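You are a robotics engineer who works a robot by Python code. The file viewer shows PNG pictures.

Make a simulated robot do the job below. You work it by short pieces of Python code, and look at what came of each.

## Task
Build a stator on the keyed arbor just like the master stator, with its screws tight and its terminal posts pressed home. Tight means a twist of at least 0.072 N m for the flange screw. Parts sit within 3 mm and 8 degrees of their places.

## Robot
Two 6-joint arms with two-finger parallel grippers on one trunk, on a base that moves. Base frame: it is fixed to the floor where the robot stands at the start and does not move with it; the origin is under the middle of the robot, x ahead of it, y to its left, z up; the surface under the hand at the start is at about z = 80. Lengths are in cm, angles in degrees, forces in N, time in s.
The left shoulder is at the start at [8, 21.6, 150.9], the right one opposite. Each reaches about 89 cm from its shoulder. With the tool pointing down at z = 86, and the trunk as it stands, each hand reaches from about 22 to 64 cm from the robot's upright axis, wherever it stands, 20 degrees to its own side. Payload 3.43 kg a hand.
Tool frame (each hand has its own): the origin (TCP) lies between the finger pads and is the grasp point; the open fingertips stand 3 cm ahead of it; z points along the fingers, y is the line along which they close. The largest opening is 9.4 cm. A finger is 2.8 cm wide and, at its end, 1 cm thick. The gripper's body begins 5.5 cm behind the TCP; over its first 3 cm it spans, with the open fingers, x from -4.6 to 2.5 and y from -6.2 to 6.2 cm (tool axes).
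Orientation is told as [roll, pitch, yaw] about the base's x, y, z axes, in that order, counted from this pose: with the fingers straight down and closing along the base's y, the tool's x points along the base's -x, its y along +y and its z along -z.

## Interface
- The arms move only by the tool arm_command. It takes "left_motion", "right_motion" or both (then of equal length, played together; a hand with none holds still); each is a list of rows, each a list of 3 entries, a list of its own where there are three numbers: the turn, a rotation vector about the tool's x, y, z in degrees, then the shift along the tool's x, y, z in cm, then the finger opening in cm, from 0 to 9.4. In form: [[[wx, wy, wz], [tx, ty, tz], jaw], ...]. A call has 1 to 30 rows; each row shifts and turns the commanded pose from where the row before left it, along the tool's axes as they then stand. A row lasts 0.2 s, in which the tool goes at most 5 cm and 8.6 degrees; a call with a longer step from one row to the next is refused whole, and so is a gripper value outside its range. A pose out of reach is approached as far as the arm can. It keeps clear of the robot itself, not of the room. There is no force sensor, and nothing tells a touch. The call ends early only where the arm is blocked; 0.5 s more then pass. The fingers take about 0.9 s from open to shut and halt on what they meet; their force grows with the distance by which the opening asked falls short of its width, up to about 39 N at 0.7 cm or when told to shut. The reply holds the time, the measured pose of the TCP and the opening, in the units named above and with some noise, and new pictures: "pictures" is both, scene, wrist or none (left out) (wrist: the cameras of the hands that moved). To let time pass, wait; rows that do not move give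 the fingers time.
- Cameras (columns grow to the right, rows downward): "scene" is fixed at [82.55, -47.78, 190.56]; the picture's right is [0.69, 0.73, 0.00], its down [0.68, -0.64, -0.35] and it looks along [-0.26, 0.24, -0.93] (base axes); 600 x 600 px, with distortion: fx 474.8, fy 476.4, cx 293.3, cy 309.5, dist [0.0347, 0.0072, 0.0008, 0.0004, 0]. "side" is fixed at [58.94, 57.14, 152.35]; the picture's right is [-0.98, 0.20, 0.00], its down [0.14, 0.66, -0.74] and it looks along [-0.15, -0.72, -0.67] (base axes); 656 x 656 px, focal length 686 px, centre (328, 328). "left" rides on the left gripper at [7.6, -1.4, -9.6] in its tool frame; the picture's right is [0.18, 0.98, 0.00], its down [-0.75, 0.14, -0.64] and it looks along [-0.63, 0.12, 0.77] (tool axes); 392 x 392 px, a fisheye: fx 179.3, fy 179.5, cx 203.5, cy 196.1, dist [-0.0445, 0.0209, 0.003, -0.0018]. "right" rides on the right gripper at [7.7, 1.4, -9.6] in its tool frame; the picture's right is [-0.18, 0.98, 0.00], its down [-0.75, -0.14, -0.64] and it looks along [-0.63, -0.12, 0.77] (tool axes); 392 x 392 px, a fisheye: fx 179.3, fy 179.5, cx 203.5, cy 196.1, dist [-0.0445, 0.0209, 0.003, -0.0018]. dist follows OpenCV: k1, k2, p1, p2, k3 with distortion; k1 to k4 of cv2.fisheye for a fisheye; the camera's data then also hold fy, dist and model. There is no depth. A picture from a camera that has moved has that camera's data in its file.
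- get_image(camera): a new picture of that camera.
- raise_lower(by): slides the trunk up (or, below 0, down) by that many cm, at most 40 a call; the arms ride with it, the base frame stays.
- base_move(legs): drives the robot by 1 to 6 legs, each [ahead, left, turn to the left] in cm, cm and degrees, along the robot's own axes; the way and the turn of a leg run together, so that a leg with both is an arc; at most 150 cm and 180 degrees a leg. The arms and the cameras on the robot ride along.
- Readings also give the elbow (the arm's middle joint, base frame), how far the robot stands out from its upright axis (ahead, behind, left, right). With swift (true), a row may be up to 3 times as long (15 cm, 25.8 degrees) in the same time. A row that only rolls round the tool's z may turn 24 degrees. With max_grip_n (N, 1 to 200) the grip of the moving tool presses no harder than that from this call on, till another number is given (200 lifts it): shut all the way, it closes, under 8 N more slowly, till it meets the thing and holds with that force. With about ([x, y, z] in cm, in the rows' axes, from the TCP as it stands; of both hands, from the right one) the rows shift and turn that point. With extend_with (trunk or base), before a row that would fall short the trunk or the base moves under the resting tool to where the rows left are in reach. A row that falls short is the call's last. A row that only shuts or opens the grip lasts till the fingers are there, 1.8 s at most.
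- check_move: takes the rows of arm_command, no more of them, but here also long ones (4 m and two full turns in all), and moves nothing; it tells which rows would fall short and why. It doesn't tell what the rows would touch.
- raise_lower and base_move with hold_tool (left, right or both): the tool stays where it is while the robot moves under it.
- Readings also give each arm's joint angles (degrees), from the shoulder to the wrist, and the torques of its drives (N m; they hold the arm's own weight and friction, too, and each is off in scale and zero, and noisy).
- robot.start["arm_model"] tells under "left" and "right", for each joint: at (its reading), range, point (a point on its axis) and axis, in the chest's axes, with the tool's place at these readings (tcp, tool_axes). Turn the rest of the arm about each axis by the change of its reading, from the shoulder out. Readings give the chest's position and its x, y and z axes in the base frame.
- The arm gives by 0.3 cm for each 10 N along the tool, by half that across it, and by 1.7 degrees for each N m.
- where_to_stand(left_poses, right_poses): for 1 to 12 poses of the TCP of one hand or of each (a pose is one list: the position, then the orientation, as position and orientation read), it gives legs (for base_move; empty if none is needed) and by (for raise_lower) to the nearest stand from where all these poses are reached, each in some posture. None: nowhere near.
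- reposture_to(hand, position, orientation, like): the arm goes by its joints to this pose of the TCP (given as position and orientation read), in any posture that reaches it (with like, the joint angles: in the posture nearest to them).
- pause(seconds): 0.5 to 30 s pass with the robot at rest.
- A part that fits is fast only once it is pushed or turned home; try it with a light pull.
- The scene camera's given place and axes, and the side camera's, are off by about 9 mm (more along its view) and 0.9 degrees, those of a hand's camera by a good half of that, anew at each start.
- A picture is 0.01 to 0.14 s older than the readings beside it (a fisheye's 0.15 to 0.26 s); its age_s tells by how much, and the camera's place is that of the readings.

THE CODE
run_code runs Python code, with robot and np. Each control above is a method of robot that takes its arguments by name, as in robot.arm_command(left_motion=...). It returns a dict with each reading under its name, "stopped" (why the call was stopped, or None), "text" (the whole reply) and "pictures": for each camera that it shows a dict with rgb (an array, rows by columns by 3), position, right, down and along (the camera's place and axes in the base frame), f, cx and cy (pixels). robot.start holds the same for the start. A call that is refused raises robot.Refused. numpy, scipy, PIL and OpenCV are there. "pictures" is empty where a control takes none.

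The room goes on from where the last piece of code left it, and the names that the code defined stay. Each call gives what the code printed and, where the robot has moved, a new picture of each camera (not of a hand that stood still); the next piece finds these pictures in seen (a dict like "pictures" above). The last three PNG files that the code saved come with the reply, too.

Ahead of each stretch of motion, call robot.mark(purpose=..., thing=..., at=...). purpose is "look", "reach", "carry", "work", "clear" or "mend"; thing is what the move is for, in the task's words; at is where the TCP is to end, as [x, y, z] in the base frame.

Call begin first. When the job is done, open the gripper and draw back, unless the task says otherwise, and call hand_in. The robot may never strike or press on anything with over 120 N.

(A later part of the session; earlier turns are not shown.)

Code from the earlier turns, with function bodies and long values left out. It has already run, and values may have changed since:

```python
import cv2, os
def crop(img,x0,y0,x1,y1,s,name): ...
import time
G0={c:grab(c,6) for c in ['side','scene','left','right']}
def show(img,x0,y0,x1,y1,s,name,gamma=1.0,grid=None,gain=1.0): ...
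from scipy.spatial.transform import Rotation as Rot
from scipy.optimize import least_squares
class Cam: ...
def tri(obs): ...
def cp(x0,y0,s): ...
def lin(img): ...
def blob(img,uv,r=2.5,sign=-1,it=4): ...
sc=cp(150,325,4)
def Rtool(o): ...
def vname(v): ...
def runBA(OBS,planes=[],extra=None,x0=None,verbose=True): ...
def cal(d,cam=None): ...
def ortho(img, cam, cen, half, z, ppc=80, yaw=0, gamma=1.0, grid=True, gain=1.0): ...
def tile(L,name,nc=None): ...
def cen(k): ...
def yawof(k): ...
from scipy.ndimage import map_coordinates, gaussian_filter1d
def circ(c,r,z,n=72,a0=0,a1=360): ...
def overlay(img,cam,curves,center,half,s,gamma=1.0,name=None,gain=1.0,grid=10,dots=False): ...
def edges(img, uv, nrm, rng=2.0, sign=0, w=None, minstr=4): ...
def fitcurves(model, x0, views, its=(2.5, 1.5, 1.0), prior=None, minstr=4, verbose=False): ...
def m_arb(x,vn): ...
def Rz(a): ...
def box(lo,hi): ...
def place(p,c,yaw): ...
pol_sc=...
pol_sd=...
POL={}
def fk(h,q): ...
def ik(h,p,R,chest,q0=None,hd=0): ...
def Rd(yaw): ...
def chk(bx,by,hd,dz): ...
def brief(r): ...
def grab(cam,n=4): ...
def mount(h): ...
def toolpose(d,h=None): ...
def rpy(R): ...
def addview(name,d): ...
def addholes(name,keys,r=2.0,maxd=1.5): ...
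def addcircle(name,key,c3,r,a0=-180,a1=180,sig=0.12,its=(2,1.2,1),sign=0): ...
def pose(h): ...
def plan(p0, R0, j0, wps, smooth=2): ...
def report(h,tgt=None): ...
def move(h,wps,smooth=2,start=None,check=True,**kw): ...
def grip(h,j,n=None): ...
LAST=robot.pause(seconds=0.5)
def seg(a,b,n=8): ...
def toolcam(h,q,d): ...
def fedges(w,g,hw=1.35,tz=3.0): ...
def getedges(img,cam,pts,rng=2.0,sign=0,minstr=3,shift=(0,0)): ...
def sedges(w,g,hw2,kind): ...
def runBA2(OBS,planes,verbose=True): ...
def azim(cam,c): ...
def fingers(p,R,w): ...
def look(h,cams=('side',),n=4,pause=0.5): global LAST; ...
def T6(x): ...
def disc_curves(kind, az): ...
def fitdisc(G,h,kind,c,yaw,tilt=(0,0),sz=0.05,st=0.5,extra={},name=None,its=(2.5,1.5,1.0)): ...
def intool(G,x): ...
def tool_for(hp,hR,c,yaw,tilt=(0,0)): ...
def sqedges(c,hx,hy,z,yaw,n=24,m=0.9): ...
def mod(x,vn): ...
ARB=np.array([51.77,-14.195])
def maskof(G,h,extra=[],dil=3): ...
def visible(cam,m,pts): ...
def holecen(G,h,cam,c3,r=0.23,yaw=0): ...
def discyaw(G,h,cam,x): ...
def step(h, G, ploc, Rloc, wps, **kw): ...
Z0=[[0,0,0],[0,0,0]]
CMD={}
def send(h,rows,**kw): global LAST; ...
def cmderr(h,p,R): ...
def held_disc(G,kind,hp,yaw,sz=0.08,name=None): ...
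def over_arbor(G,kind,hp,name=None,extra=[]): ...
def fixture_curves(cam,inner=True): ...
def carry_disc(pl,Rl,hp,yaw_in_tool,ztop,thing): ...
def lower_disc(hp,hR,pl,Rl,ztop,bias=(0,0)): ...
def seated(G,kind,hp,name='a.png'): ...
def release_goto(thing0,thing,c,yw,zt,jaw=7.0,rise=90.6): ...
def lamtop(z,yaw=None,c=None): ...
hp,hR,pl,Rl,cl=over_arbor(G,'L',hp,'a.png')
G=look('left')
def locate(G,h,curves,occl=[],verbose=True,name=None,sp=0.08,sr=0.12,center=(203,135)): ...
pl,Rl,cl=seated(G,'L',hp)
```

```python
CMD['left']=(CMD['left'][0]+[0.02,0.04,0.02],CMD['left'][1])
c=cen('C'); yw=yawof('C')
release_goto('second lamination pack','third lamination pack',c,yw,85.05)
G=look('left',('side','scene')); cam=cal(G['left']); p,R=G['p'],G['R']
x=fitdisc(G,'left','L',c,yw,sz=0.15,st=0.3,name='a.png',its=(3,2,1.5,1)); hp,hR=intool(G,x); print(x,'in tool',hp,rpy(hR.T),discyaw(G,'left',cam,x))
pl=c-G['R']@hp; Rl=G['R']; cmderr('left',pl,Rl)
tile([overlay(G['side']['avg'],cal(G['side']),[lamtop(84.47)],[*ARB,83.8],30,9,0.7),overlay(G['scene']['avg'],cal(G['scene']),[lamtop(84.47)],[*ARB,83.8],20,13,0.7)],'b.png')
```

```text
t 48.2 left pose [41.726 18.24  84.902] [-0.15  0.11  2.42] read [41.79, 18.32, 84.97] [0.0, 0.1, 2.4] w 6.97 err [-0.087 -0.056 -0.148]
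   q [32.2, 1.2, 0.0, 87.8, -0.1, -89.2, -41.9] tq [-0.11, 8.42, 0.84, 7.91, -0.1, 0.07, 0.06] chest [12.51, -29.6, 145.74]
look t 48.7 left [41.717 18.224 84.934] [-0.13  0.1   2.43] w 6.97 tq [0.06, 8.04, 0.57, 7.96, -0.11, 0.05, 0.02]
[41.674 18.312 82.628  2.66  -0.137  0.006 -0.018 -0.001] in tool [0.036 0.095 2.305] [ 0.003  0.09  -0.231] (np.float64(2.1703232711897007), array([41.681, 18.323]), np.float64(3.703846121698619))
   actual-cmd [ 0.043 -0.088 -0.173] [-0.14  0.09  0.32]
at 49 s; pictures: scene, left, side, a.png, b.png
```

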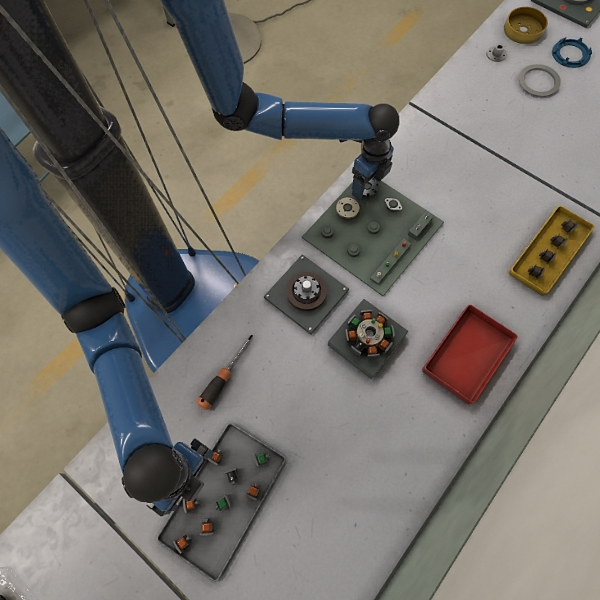

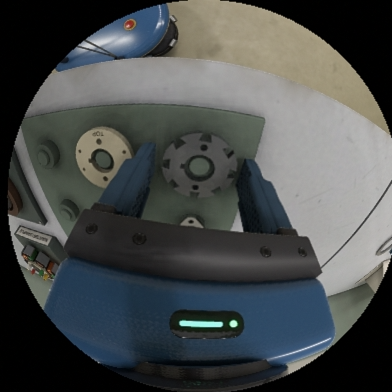

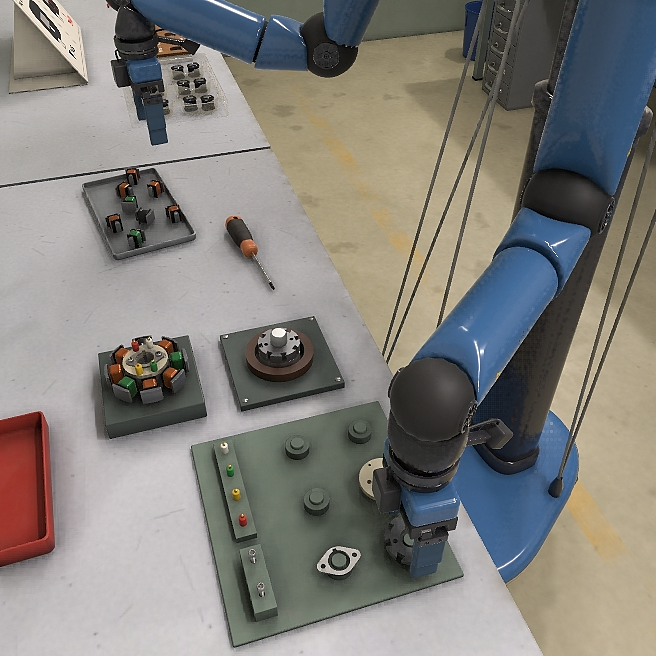

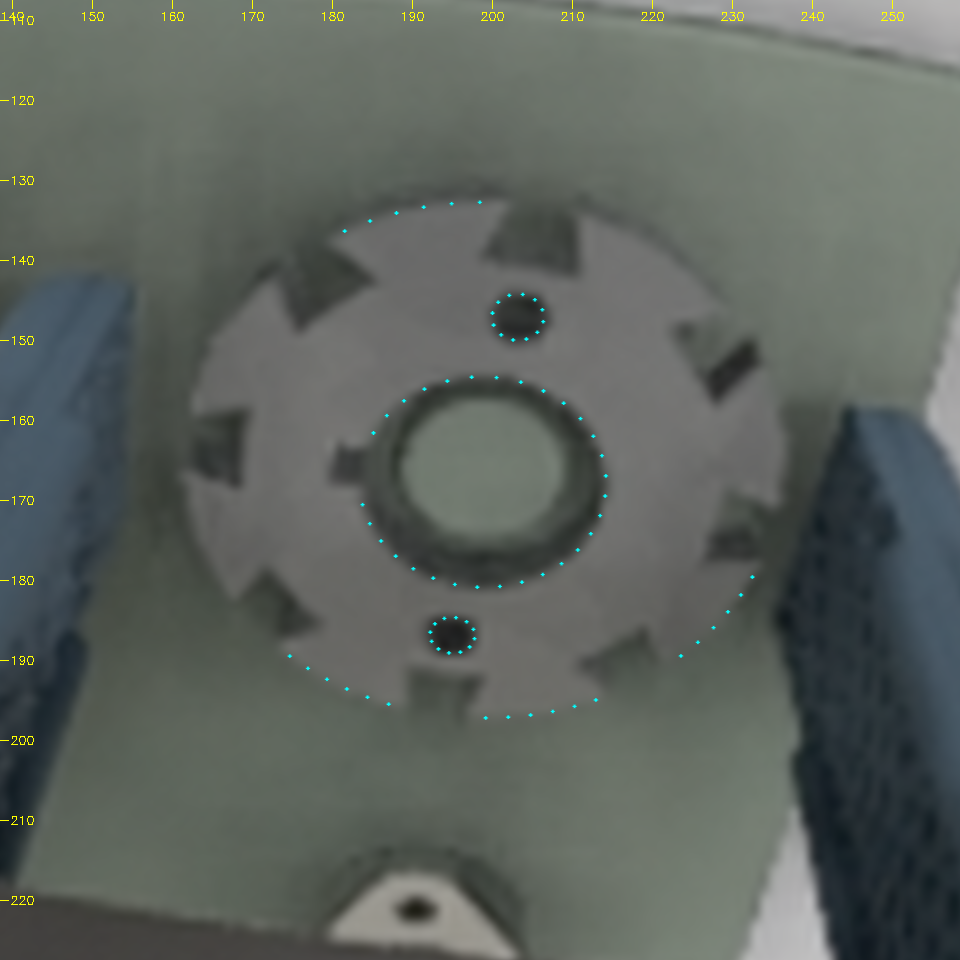

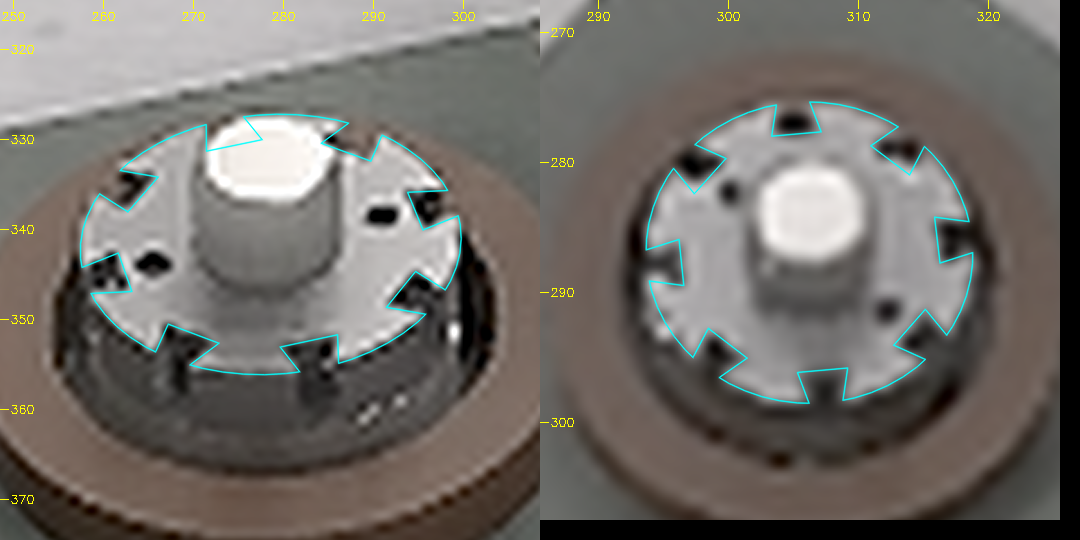

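```python
grip('left',0.0,15)
hp=np.array([hp[0]+.03,0,hp[2]])
carry_disc(*CMD['left'],hp,-0.2,87.35,'third lamination pack')
G=look('left'); hp,hR,pl,Rl,cl=over_arbor(G,'L',hp,'a.png')
```

```text
t 50.1 left pose [41.639 18.157 84.807] [-0.11  0.23  2.28] read [41.67, 18.27, 84.98] [0.0, 0.2, 2.4] w 5.88 
   q [32.2, 1.1, 0.0, 87.9, -0.1, -89.1, -41.8] tq [-0.06, 7.93, 0.95, 7.38, -0.04, -0.07, 0.03] chest [12.51, -29.61, 145.74]
t 53.7 left pose [ 51.79  -14.33   89.572] [-0.06 -0.25  5.99] read [51.61, -14.34, 89.66] [-0.1, -0.4, 5.9] w 5.9 err [-0.045 -0.142 -0.084]
   q [-23.6, 1.3, 0.0, 96.1, 0.0, -97.1, 17.6] tq [0.3, 9.1, 0.79, 8.17, -0.02, 0.02, -0.03] chest [12.53, -29.62, 145.74]
look t 54.2 left [ 51.793 -14.31   89.594] [-0.07 -0.26  6.01] w 5.9 tq [0.28, 8.7, 0.85, 8.4, -0.14, 0.11, 0.02]
held [ 0.047 -0.017  2.244] [-0.07 -0.34  0.15] holes 3.711 [0.009 0.001]
locate [ 0.007  0.053  0.058  0.126 -0.177 -0.077] n 110 of 110 med 0.13
   actual-cmd [-0.035 -0.069 -0.004] [ 0.09 -0.45 -0.27]
disc now [ 51.772 -14.275  87.407] off [ 0.002 -0.08 ] [ 0.11 -0.11  5.78]
at 54 s; pictures: scene, left, side, a.png
```

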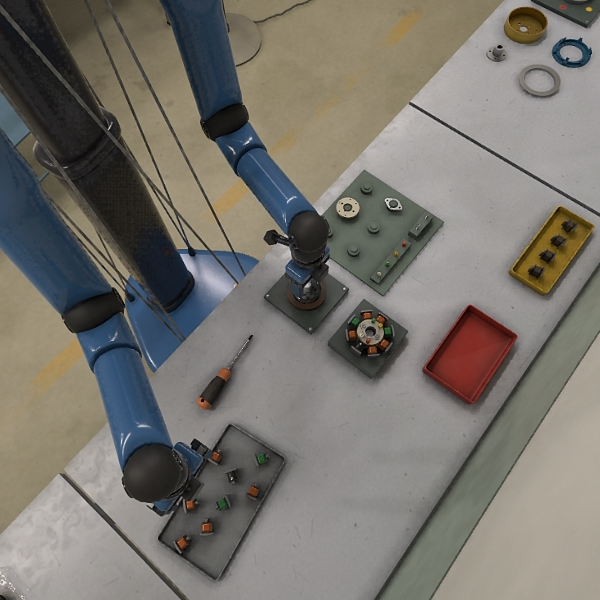

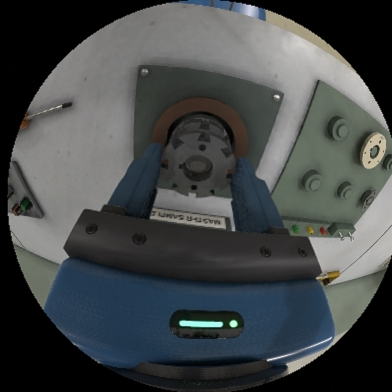

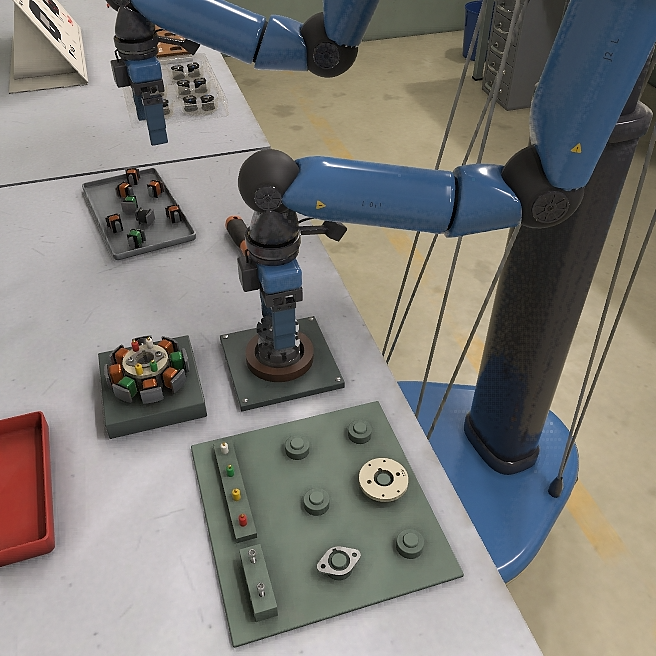

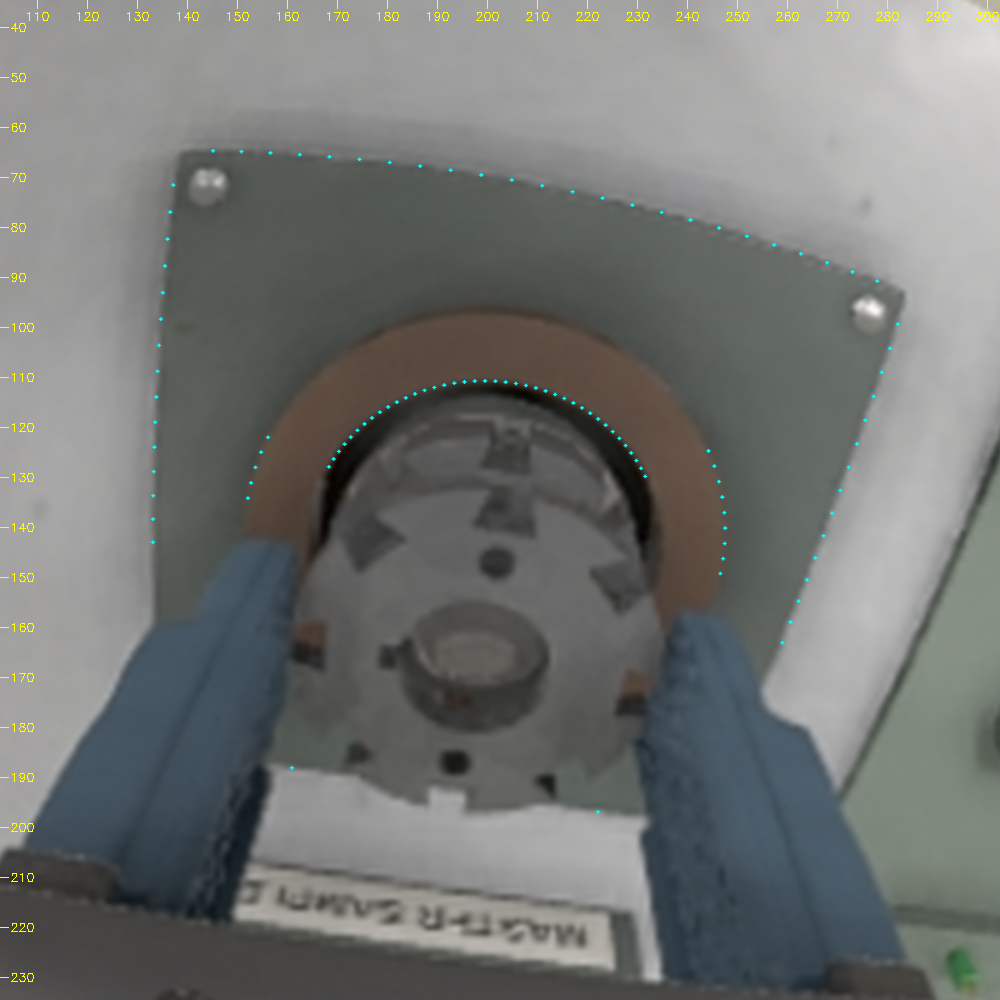

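```python
def blend(h,pl,Rl,k=0.6):
    p,R=CMD[h]; CMD[h]=(p+k*(pl-p),Rot.from_rotvec(k*Rot.from_matrix(Rl@R.T).as_rotvec()).as_matrix()@R); return CMD[h]
lower_disc(hp,hR,*blend('left',pl,Rl,0.5),85.22)
G=look('left'); pl,Rl,cl=seated(G,'L',hp)
```

```text
t 56.0 left pose [ 51.822 -14.315  87.566] [0.11 0.05 6.4 ] read [51.7, -14.26, 87.4] [0.1, 0.0, 6.3] w 5.9 err [ 0.011 -0.141  0.101]
   q [-23.5, 1.5, 0.0, 92.1, -0.1, -93.6, 17.8] tq [0.54, 8.99, 0.66, 7.6, 0.0, 0.24, -0.01] chest [12.51, -29.63, 145.75]
look t 56.5 left [ 51.82  -14.32   87.564] [0.08 0.06 6.41] w 5.9 tq [0.14, 8.44, 0.77, 7.85, -0.18, 0.22, 0.05]
locate [-0.003  0.176 -0.03   0.109 -0.143 -0.108] n 107 of 107 med 0.17
   actual-cmd [0.007 0.03  0.069] [0.15 0.06 0.15]
disc [ 51.775 -14.159  85.289] off [0.005 0.036] near hole off [0.012 0.033] tool yaw 6.299235555078201
at 57 s; pictures: scene, left, side, a.png
```

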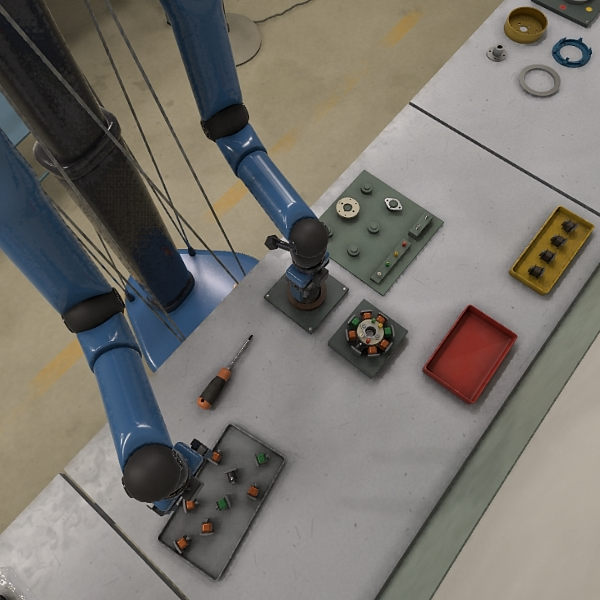

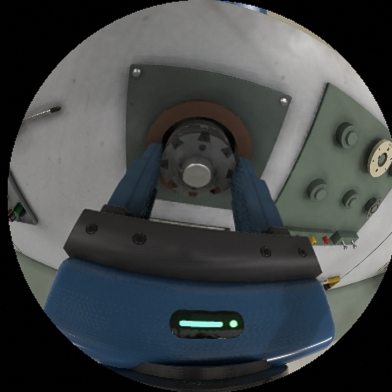

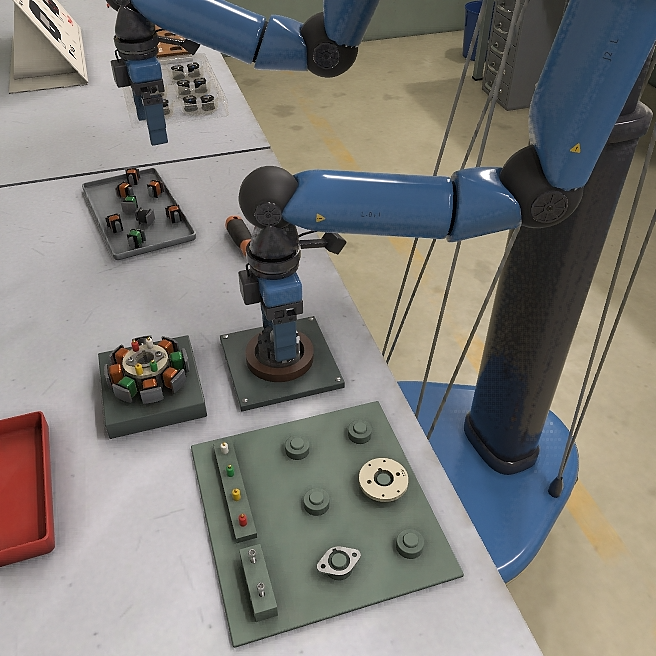

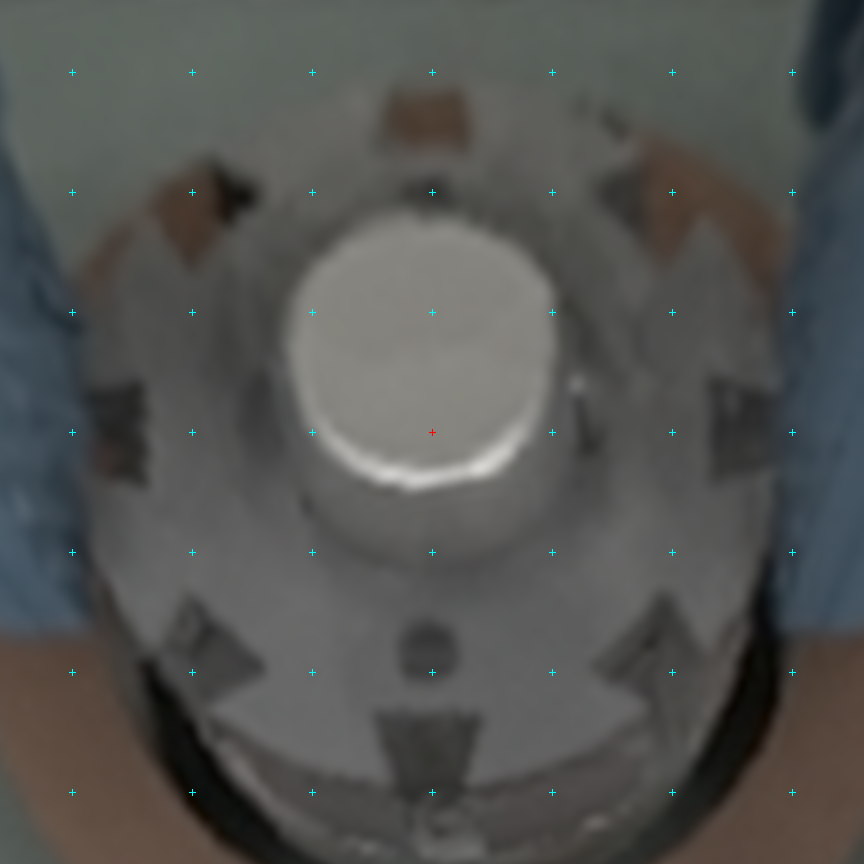

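```python
robot.mark(purpose='clear',thing='third lamination pack',at=[42.7,9.9,89.5])
send('left',[Z0+[7.0]])
c=cen('T'); p0,R0=CMD['left']; d=c[:2]-p0[:2]; d=np.r_[d/np.linalg.norm(d),0]
move('left',[(np.r_[p0[:2],90.4],Rd(6.0),None,2.0),(np.r_[(p0+4*d)[:2],91.2],None,None,4.0),([c[0],c[1],89.5],Rd(yawof('T')),7.0,4.0)],start=(p0,R0))
G=look('left',('side','scene','right'),n=6); GL=G
tile([overlay(G['side']['avg'],cal(G['side']),[lamtop(85.17)],[*ARB,84],30,9,0.7),overlay(G['scene']['avg'],cal(G['scene']),[lamtop(85.17)],[*ARB,84],20,13,0.7),show(G['side']['avg'],249,316,309,376,9,None,0.6)],'b.png',2)
show(G['side']['avg'],98,162,190,255,11,'a.png',0.7,10)
show(G['right']['avg'],125,100,255,190,8,'c.png',0.7,10);
```

```text
t 60.2 left pose [42.574  9.877 89.478] [-0.02  0.31  6.3 ] read [42.59, 9.77, 89.41] [0.1, 0.4, 6.4] w 6.99 err [-0.136 -0.001 -0.022]
   q [20.1, -6.3, 0.0, 104.0, -0.1, -97.9, -25.8] tq [-0.36, 6.25, 0.83, 7.87, -0.2, 0.14, 0.08] chest [12.55, -29.79, 145.82]
look t 60.7 left [42.591  9.867 89.478] [0.04 0.32 6.31] w 6.99 tq [-0.05, 6.42, 0.68, 7.81, -0.11, 0.07, 0.06]
at 61 s; pictures: scene, left, side, b.png, a.png, c.png
```

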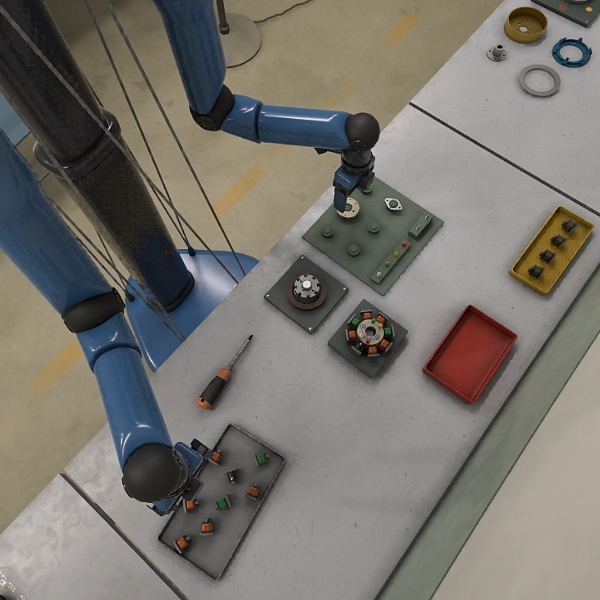

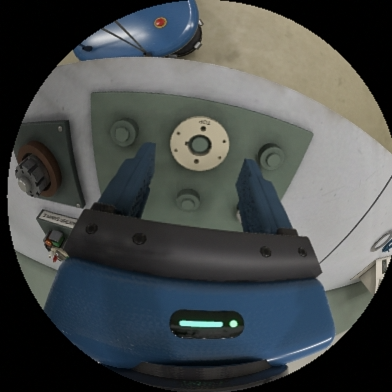

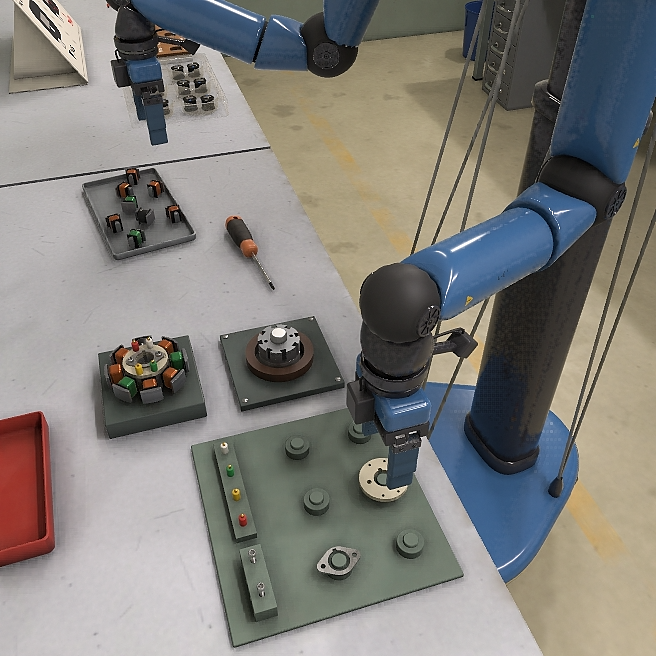

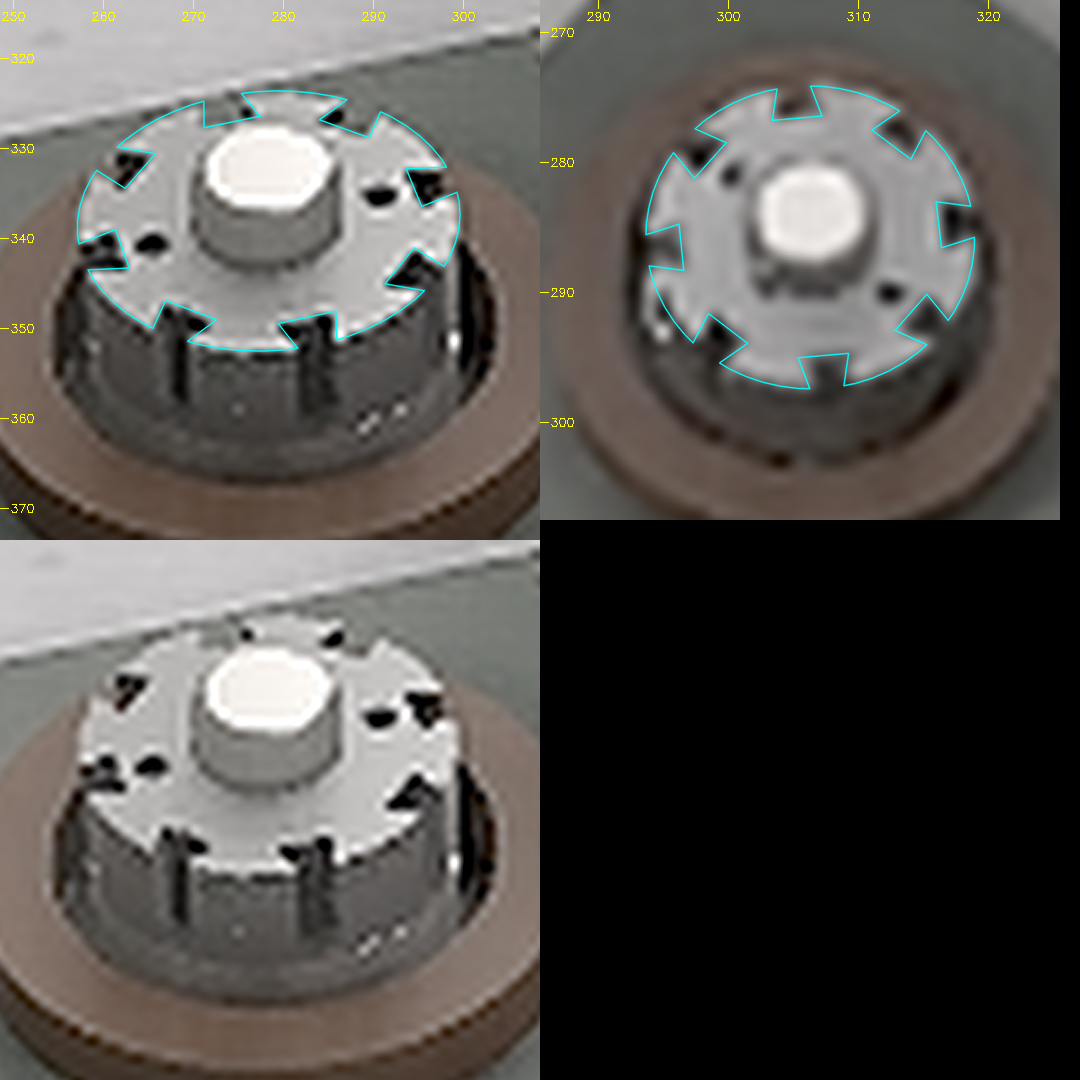

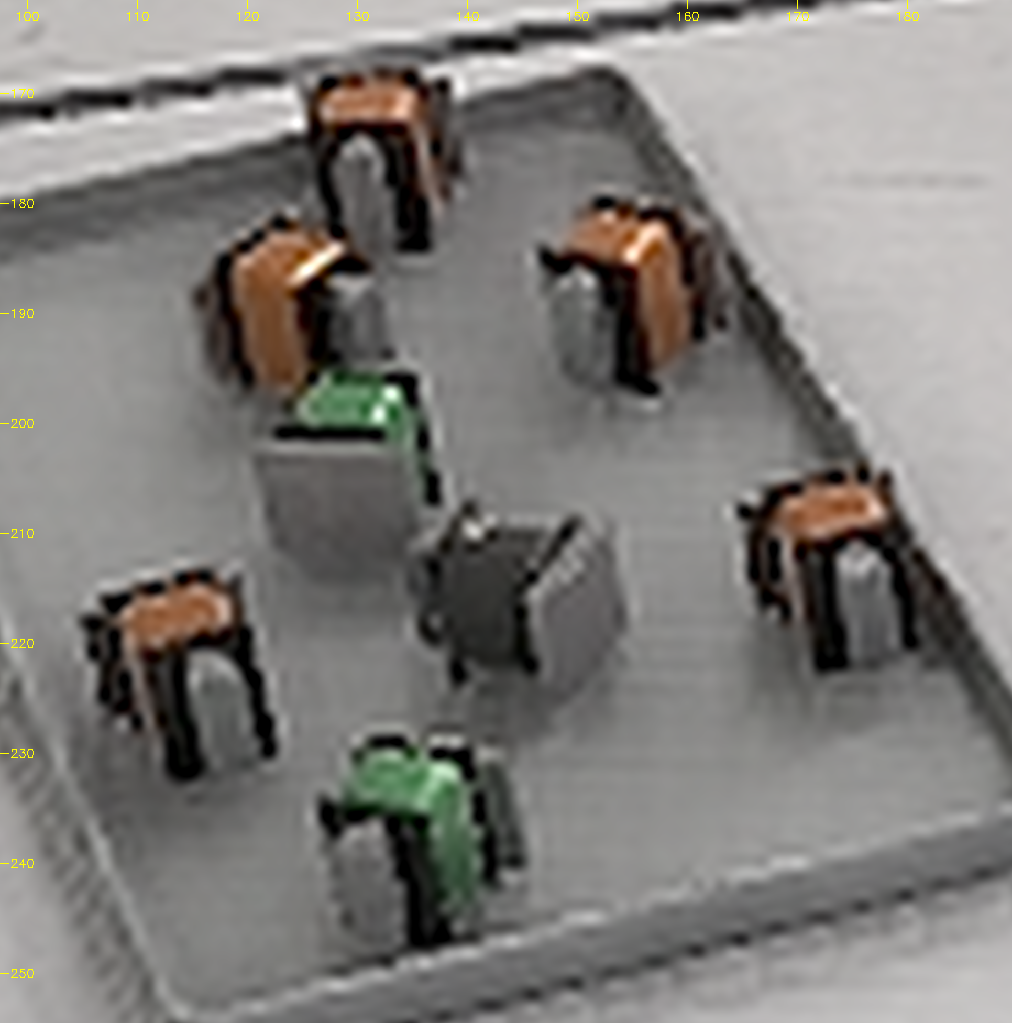

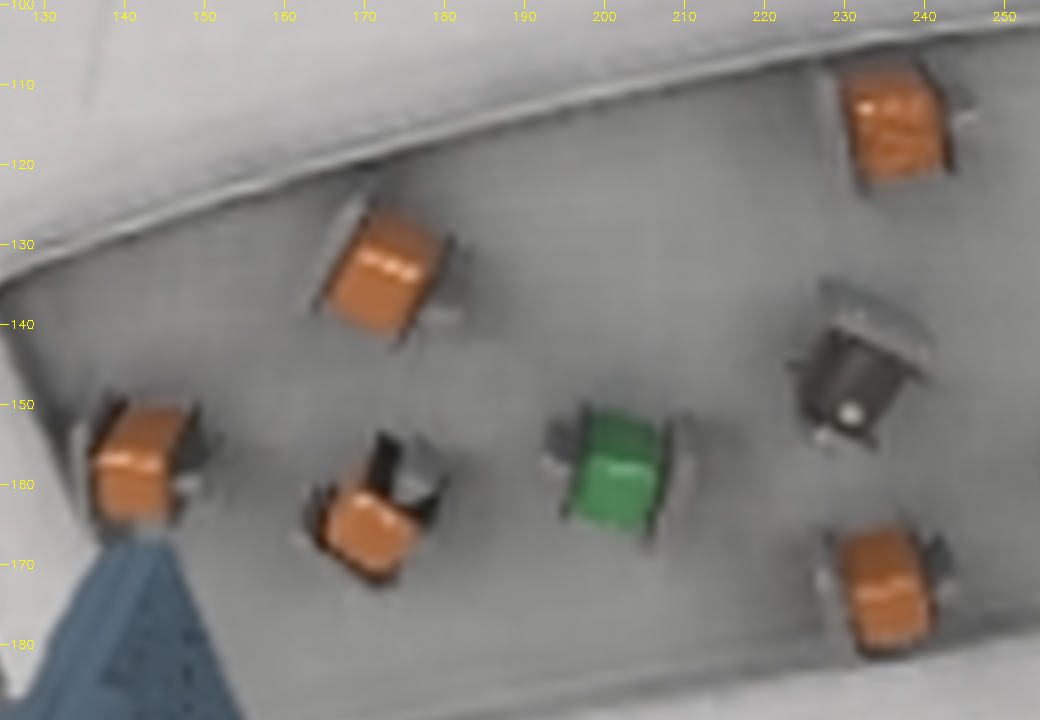

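```python
def prism(poly,z0,z1,name,extra=[],group=None):
    poly=np.array(poly,float)
    if np.sum(poly[:,0]*np.roll(poly[:,1],-1)-poly[:,1]*np.roll(poly[:,0],-1))<0: poly=poly[::-1]
    e=np.roll(poly,-1,0)-poly; n=np.c_[e[:,1],-e[:,0],np.zeros(len(e))]; n/=np.linalg.norm(n,axis=1,keepdims=True)
    N=list(n)+[[0,0,1],[0,0,-1]]; D=list((n[:,:2]*poly).sum(1))+[z1,-z0]
    lab=[name+'s%d'%(i if group is None else i//group) for i in range(len(poly))]+[name+'t',name+'b']
    for i,ex in enumerate(extra):
        nn=np.array(ex[0],float); nn/=np.linalg.norm(nn); N.append(nn); D.append(nn@np.array(ex[1],float)); lab.append(name+(ex[2] if len(ex)>2 else 'e%d'%i))
    V=np.vstack([np.c_[poly,np.full(len(poly),z0)],np.c_[poly,np.full(len(poly),z1)]])
    return dict(N=np.array(N,float),D=np.array(D,float),V=V,lab=lab)
def rect(x0,x1,hw): return [(x0,-hw),(x1,-hw),(x1,hw),(x0,hw)]
def ngon(r,n=24,c=(0,0)): return circ(c,r/np.cos(np.pi/n)**0.5,0,n)[:,:2]
def xf(parts,p,R):
    out=[]
    for q in parts:
        N=q['N']@R.T; out.append(dict(N=N,D=q['D']+N@p,V=q['V']@R.T+p,lab=q['lab']))
    return out
class Rend:
    def __init__(s,img,cam,x0,y0,w,h,ss=4,blur=0.55):
        s.x0,s.y0,s.w,s.h,s.ss,s.blur=x0,y0,w,h,ss,blur; s.img=np.asarray(img,np.float32)[y0:y0+h,x0:x0+w]; s.cam=cam
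        rs=np.random.RandomState(0); u,v=np.meshgrid(x0-.5+(np.arange(w*ss)+.5)/ss,y0-.5+(np.arange(h*ss)+.5)/ss)
        u=u+rs.uniform(-.5,.5,u.shape)/ss; v=v+rs.uniform(-.5,.5,v.shape)/ss
        s.dirs=cam.ray(np.stack([u,v],-1)).astype(np.float32); s.labs={'bg':0}
        yy,xx=np.mgrid[:h,:w]; s.xx=(xx-w/2)/w*2; s.yy=(yy-h/2)/h*2; s.wt=np.ones((h,w),np.float32); s.base=None
    def labels(s,parts,base=None):
        H,W=s.dirs.shape[:2]
        zb,L=(np.full((H,W),1e9,np.float32),np.zeros((H,W),np.int32)) if base is None else (base[0].copy(),base[1].copy())
        for q in parts:
            uv=(s.cam.proj(q['V'])-[s.x0-.5,s.y0-.5])*s.ss; a=np.clip(np.floor(uv.min(0)).astype(int)-6,0,[W,H]); b=np.clip(np.ceil(uv.max(0)).astype(int)+6,0,[W,H])
            if (b<=a).any(): continue
            sl=(slice(a[1],b[1]),slice(a[0],b[0])); d=s.dirs[sl]; den=d@q['N'].T.astype(np.float32); num=(q['D']-q['N']@s.cam.pos).astype(np.float32)
            with np.errstate(divide='ignore',invalid='ignore'): t=num/den
            te=np.where(den<0,t,-1e9); i=te.argmax(-1); tin=np.take_along_axis(te,i[...,None],-1)[...,0]; tout=np.where(den>=0,t,1e9).min(-1)
            hit=(tin<tout)&(tin>0)&(tin<zb[sl]); ids=np.array([s.labs.setdefault(l,len(s.labs)) for l in q['lab']])
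            zb[sl][hit]=tin[hit]; L[sl][hit]=ids[i[hit]]
        return zb,L
    def cover(s,parts):
        L=s.labels(parts,s.base)[1]; n=len(s.labs); pix=(np.arange(s.h*s.ss)//s.ss)[:,None]*s.w+(np.arange(s.w*s.ss)//s.ss)[None,:]
        C=np.bincount((pix*n+L).ravel(),minlength=s.h*s.w*n).reshape(s.h,s.w,n).astype(np.float32)/s.ss**2
        return gaussian_filter1d(gaussian_filter1d(C,s.blur,axis=0,mode='nearest'),s.blur,axis=1,mode='nearest')
    def synth(s,parts,grad=25):
        C=s.cover(parts); area=(C*s.wt[...,None]).sum((0,1)); Cs=C[...,area>0.05]; cols=[Cs]; reg=[np.full(Cs.shape[-1],0.03)]
        big=C[...,area>grad]
        if big.shape[-1]:
            m=big.sum((0,1)); dx=s.xx[...,None]-(big*s.xx[...,None]).sum((0,1))/m; dy=s.yy[...,None]-(big*s.yy[...,None]).sum((0,1))/m
            cols+=[big*dx,big*dy]; reg+=[np.full(2*big.shape[-1],0.3)]
        b=C[...,:1]; cols.append(b*np.stack([s.xx**2,s.yy**2,s.xx*s.yy],-1)); reg.append(np.full(3,0.1))
        Am=np.concatenate(cols,-1).reshape(s.h*s.w,-1).astype(np.float64); mu=s.img.mean(); Y=s.img.reshape(-1,3)-mu; w=s.wt.reshape(-1,1); Aw=Am*w
        k=np.linalg.solve(Aw.T@Aw+np.diag(np.concatenate(reg)**2),Aw.T@(Y*w))
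        return (Am@k+mu).reshape(s.h,s.w,3)
    def resid(s,parts): return ((s.synth(parts)-s.img)*s.wt[...,None]).ravel()
    def pic(s,parts,sc=10,gamma=0.7):
        a=show(s.img,0,0,s.w,s.h,sc,None,gamma); b=show(s.synth(parts),0,0,s.w,s.h,sc,None,gamma)
        L=s.labels(parts,s.base)[1].astype(np.float32); L=cv2.medianBlur(cv2.resize(L,(a.shape[1],a.shape[0]),interpolation=cv2.INTER_NEAREST),5)
        e=(L!=np.roll(L,1,0))|(L!=np.roll(L,1,1)); b=a.copy() if getattr(s,'lines',False) else b; b[e]=(0.5*b[e]+0.5*np.array([0,255,255])).astype(np.uint8)
        return [a,b]
def gn(f,x0,steps,iters=8,prior=None,scale=12.0,verbose=False):
    x=np.array(x0,float); steps=np.array(steps,float); n=len(x); pr=prior or (lambda x:np.zeros(0))
    cost=lambda r,x:(2*scale**2*(np.sqrt(1+(r/scale)**2)-1)).sum()+(pr(x)**2).sum()
    r=f(x); c=cost(r,x); I=np.eye(n)
    for it in range(iters):
        J=np.stack([(f(x+I[i]*steps[i])-f(x-I[i]*steps[i]))/2 for i in range(n)],1); w=1/np.sqrt(1+(r/scale)**2)
        Jp=np.stack([(pr(x+I[i]*steps[i])-pr(x-I[i]*steps[i]))/2 for i in range(n)],1)
        dx=-np.linalg.solve((J*w[:,None]).T@J+Jp.T@Jp+1e-3*I,(J*w[:,None]).T@r+Jp.T@pr(x)); best=None
        for a in (2.5,1.4,0.7,0.25):
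            xn=x+a*dx*steps; rn=f(xn); cn=cost(rn,xn)
            if cn<c and (best is None or cn<best[0]): best=(cn,xn,rn)
        if best is None: break
        mv=np.abs((best[1]-x)/steps).max(); c,x,r=best
        if mv<0.08: break
    if verbose: print('gn it',it,'rms',np.sqrt((r**2).mean()).round(2))
    return x,c
PG=dict(d0=2.42,dw0=0.40,dw1=0.26,f0=3.1,c0=3.22,c1=4.78,f1=4.9,s1=5.35,fw=1.0,cw=0.85,sw=1.4,H=2.7,ch=0.28,cb=0.2,sz=0.3,fz=0.0,cz=0.03)
def pole(g=None,pre=''):
    # frame: origin on the coil's top at r=4, x outward
    g=g or PG; o=4.0; H=g['H']; z0,z1=-H+g['sz'],-g['sz']; ch=g['ch']; cb=g['cb']; cz=g['cz']; fz=g['fz']; k=0.5
    ex=[]
    for s in(1,-1):
        ex+=[([0,s,k],[0,s*g['dw0'],z1-ch]),([0,s,-k],[0,s*g['dw0'],z0+ch])]
    ex+=[([-1,0,k],[g['d0']-o,0,z1-ch]),([-1,0,-k],[g['d0']-o,0,z0+ch])]
    P_=[prism([(g['d0']-o,-g['dw0']),(3.0-o,-g['dw1']),(3.0-o,g['dw1']),(g['d0']-o,g['dw0'])],z0,z1,pre+'dov',ex),
        prism(rect(3.0-o,g['f0']-o+.01,g['dw1']),z0,z1,pre+'dov'),
        prism(rect(g['f0']-o,g['c0']-o,g['fw']),-H+fz,-fz,pre+'fi'),prism(rect(g['c1']-o,g['f1']-o,g['fw']),-H+fz,-fz,pre+'fo'),
        prism(rect(g['c0']-o,g['c1']-o,g['cw']),-H+cz,-cz,pre+'coil',[([0,s,t],[0,s*(g['cw']-cb),-cz if t>0 else -H+cz]) for s in(1,-1) for t in(1,-1)])]
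    sw=g['sw']; r=g['s1']; ys=np.linspace(-sw,sw,5); xe=np.sqrt(r*r-sw*sw)
    P_.append(prism([(g['f1']-o,-sw)]+[(np.sqrt(r*r-y*y)-o,y) for y in ys]+[(g['f1']-o,sw)],z0,z1,pre+'shoe'))
    return P_
def mkr(img,cam,c,rad,ss=4,blur=0.55):
    uv=cam.proj(c); k=np.linalg.norm(cam.proj(np.array(c)+cam.R[:,0]*rad)-uv); n=int(k)+1
    return Rend(img,cam,int(round(uv[0]))-n,int(round(uv[1]))-n,2*n+1,2*n+1,ss,blur)
K0={c:cal(G0[c]) for c in G0}; KR=cal(GL['right'])
yaw0={}
for k,(a,b) in dict(o1=((277,499),(254,551)),g1=((471,524),(426,546)),k=((335,630),(322,580)),o2=((424,636),(406,690)),g2=((265,730),(314,700)),o3=((187,709),(137,721)),o4=((228,778),(226,837)),o5=((153,851),(108,890))).items():
    d=K0['scene'].onz(sc(*b),82.8)-K0['scene'].onz(sc(*a),82.8); yaw0[k]=np.degrees(np.arctan2(d[1],d[0]))
    POL[k],e=tri([(K0['scene'],pol_sc[k]),(K0['side'],pol_sd[k])]); print(k,POL[k],round(yaw0[k],1),e)
t0=time.time(); PP={}; L=[]
for k in POL:
    c=POL[k]; rs=[mkr(G0['scene']['avg'],K0['scene'],c-[0,0,1.2],2.4,5,0.5),mkr(G0['side']['avg'],K0['side'],c-[0,0,1.2],2.1,4,0.35)]
    f=lambda x:np.concatenate([r.resid(xf(pole(),x[:3],Rz(x[3]))) for r in rs])
    x,cst=gn(f,[*c[:2],83.05,yaw0[k]],[.05,.05,.05,2]); PP[k]=x; print(k,x)
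    for r in rs: L+=r.pic(xf(pole(),x[:3],Rz(x[3])),260//r.w)
print(time.time()-t0); tile(L[:16],'a.png',4); tile(L[16:],'b.png',4)
```

```text
o1 [ 65.39  -55.021  83.09 ] -66.4 [-0.118 -0.09  -0.119  0.045]
g1 [ 72.422 -48.417  83.071] -109.3 [-0.519 -0.358 -0.485  0.167]
k [ 70.879 -55.059  83.024] 153.8 [ 0.453  0.323  0.451 -0.161]
o2 [ 75.985 -53.867  83.138] -62.6 [-0.172 -0.115 -0.168  0.056]
g2 [ 73.261 -60.054  82.994] 75.5 [-0.339 -0.237 -0.352  0.123]
o3 [ 68.732 -64.827  82.967] -122.0 [-0.454 -0.338 -0.495  0.186]
o4 [ 74.428 -65.057  83.08 ] -42.4 [-0.138 -0.096 -0.15   0.052]
o5 [ 73.058 -70.428  83.089] -95.0 [-0.533 -0.381 -0.607  0.219]
o1 [ 65.344 -55.092  83.092 -72.905]
g1 [  72.511  -48.422   83.061 -110.53 ]
k [ 70.804 -55.038  83.096 153.997]
o2 [ 76.011 -53.902  83.144 -69.17 ]
g2 [ 73.314 -60.046  83.124  74.588]
o3 [  68.819  -64.867   83.107 -123.233]
o4 [ 74.425 -65.118  83.218 -35.662]
o5 [ 73.154 -70.531  83.048 -96.252]
6.425143241882324
at 61 s; pictures: a.png, b.png
```

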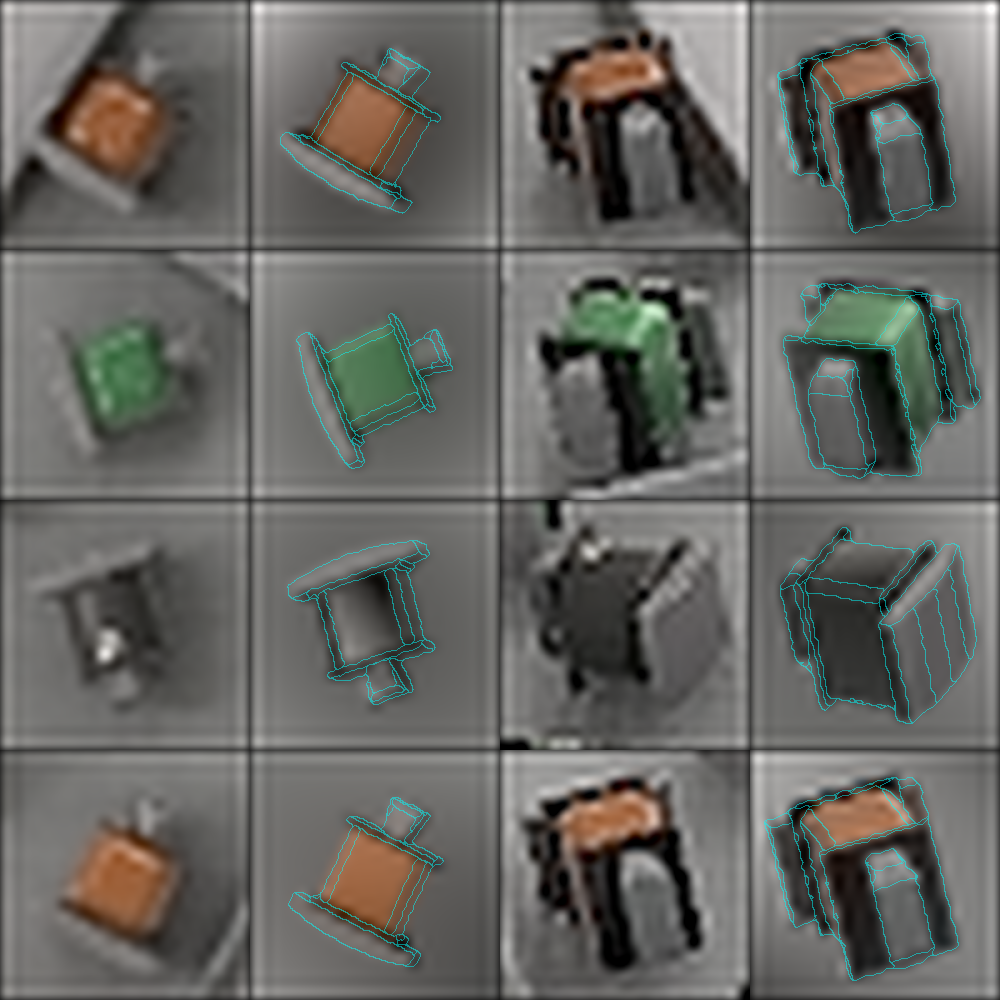

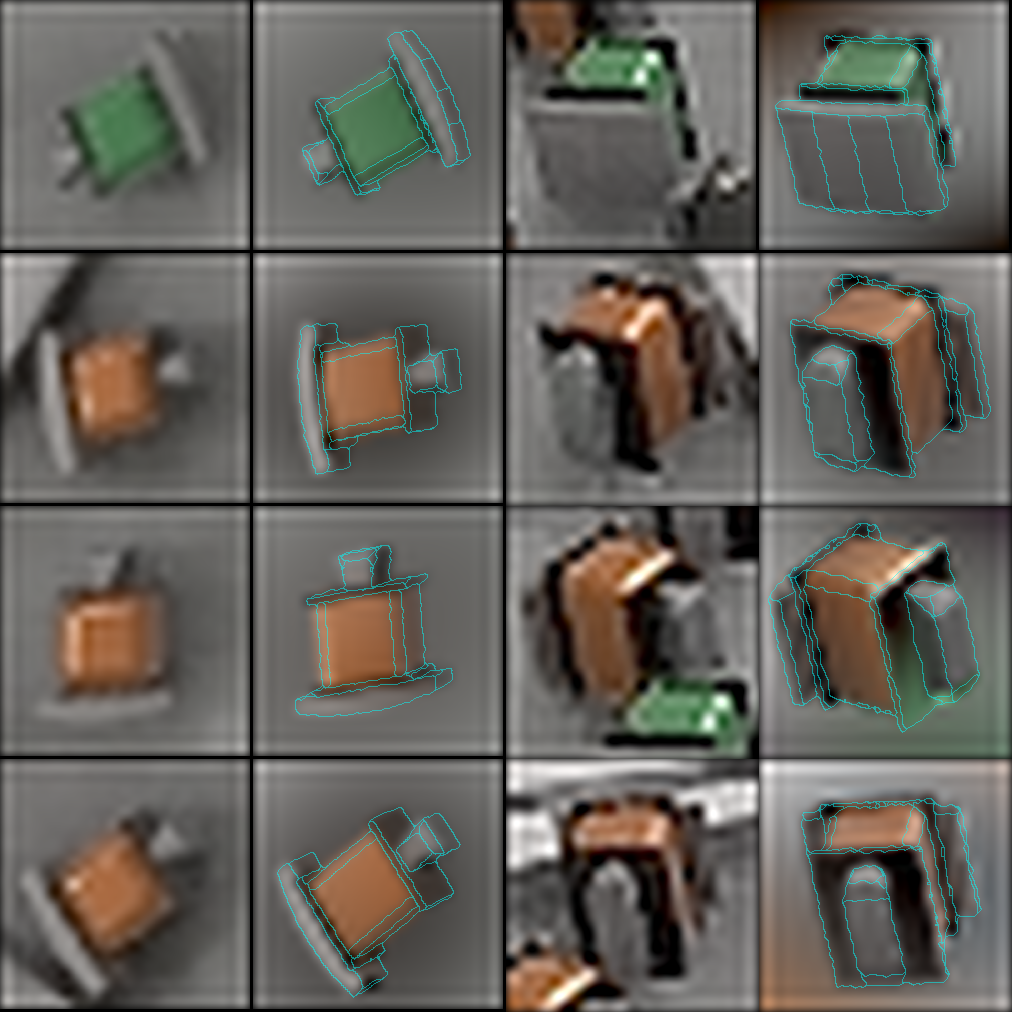

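```python
KR=cal(GL['right']); print(toolpose(GL['right'])[0],LAST['right_position'],LAST['right_orientation'])
for k in POL:
    c=PP[k][:3]; rs=[mkr(G0['scene']['avg'],K0['scene'],c-[0,0,1.2],2.3,5,0.5),mkr(G0['side']['avg'],K0['side'],c-[0,0,1.2],1.9,4,0.35)]
    if k!='g1': rs.append(mkr(GL['right']['avg'],KR,c-[0,0,1.2],2.2,4,0.55))
    rs[1].wt*=0.4
    f=lambda x:np.concatenate([r.resid(xf(pole(),x[:3]+(np.r_[x[4:6],0] if i==2 else 0),Rz(x[3]))) for i,r in enumerate(rs)])
    x,cst=gn(f,[*c[:2],83.1,yaw0[k],0,0],[.05,.05,.05,2,.05,.05],prior=lambda x:np.r_[x[4:6]/0.1,(x[2]-83.1)/0.03]*15); PP[k]=x[:4]; print(k,x)
CMD['right']=(np.array([66.86,-60.05,99.08]),Rd(12.02))
def grasp_pose(x,depth,side=0,off=-0.7):
    return np.array(x[:3])+Rz(x[3])@np.array([off,0,3-depth]),Rd(x[3]+side)
pg,Rg=grasp_pose(PP['o4'],-0.9); print(pg)
robot.mark(purpose='reach',thing='orange pole',at=(pg-[0,0,1.6]).tolist())
move('right',[(pg+[0,0,2.5],Rg,3.8,3.0),(pg,Rg,3.8,1.3)],start=CMD['right'])
G=look('right',('side','scene'),n=8); GP1=G
show(G['right']['avg'],150,105,250,205,10,'a.png',0.65,10);
```

```text
[ 66.874 -60.016  99.057] [66.88, -60.08, 99.04] [0.1, 0.0, 12.0]
o1 [ 65.303 -55.14   83.125 -73.353  -0.21   -0.075]
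g1 [  72.547  -48.455   83.05  -113.449    0.       0.   ]
k [ 70.795 -55.015  83.111 155.097  -0.095  -0.218]
o2 [ 76.019 -53.947  83.128 -68.347   0.067   0.016]
g2 [ 73.344 -60.048  83.121  74.439  -0.021  -0.089]
o3 [  68.815  -64.876   83.115 -121.689    0.003   -0.016]
o4 [ 74.476 -65.16   83.146 -39.282  -0.137  -0.091]
o5 [ 73.181 -70.518  83.061 -94.859   0.017  -0.018]
[ 73.934 -64.717  87.046]
t 63.7 right pose [ 73.919 -64.585  87.021] [  0.23   0.02 -39.44] read [74.01, -64.83, 87.1] [0.3, -0.1, -39.4] w 3.82 err [-0.016  0.131 -0.025]
   q [29.7, 28.6, 0.0, 53.2, 0.1, -81.5, 21.7] tq [0.38, 18.06, -0.13, 6.85, -0.36, 0.08, 0.21] chest [12.56, -29.78, 145.82]
look t 64.2 right [ 73.9   -64.597  87.023] [  0.22   0.01 -39.43] w 3.82 tq [-0.28, 18.25, -0.1, 6.63, -0.35, 0.0, 0.26]
at 64 s; pictures: scene, right, side, a.png
```

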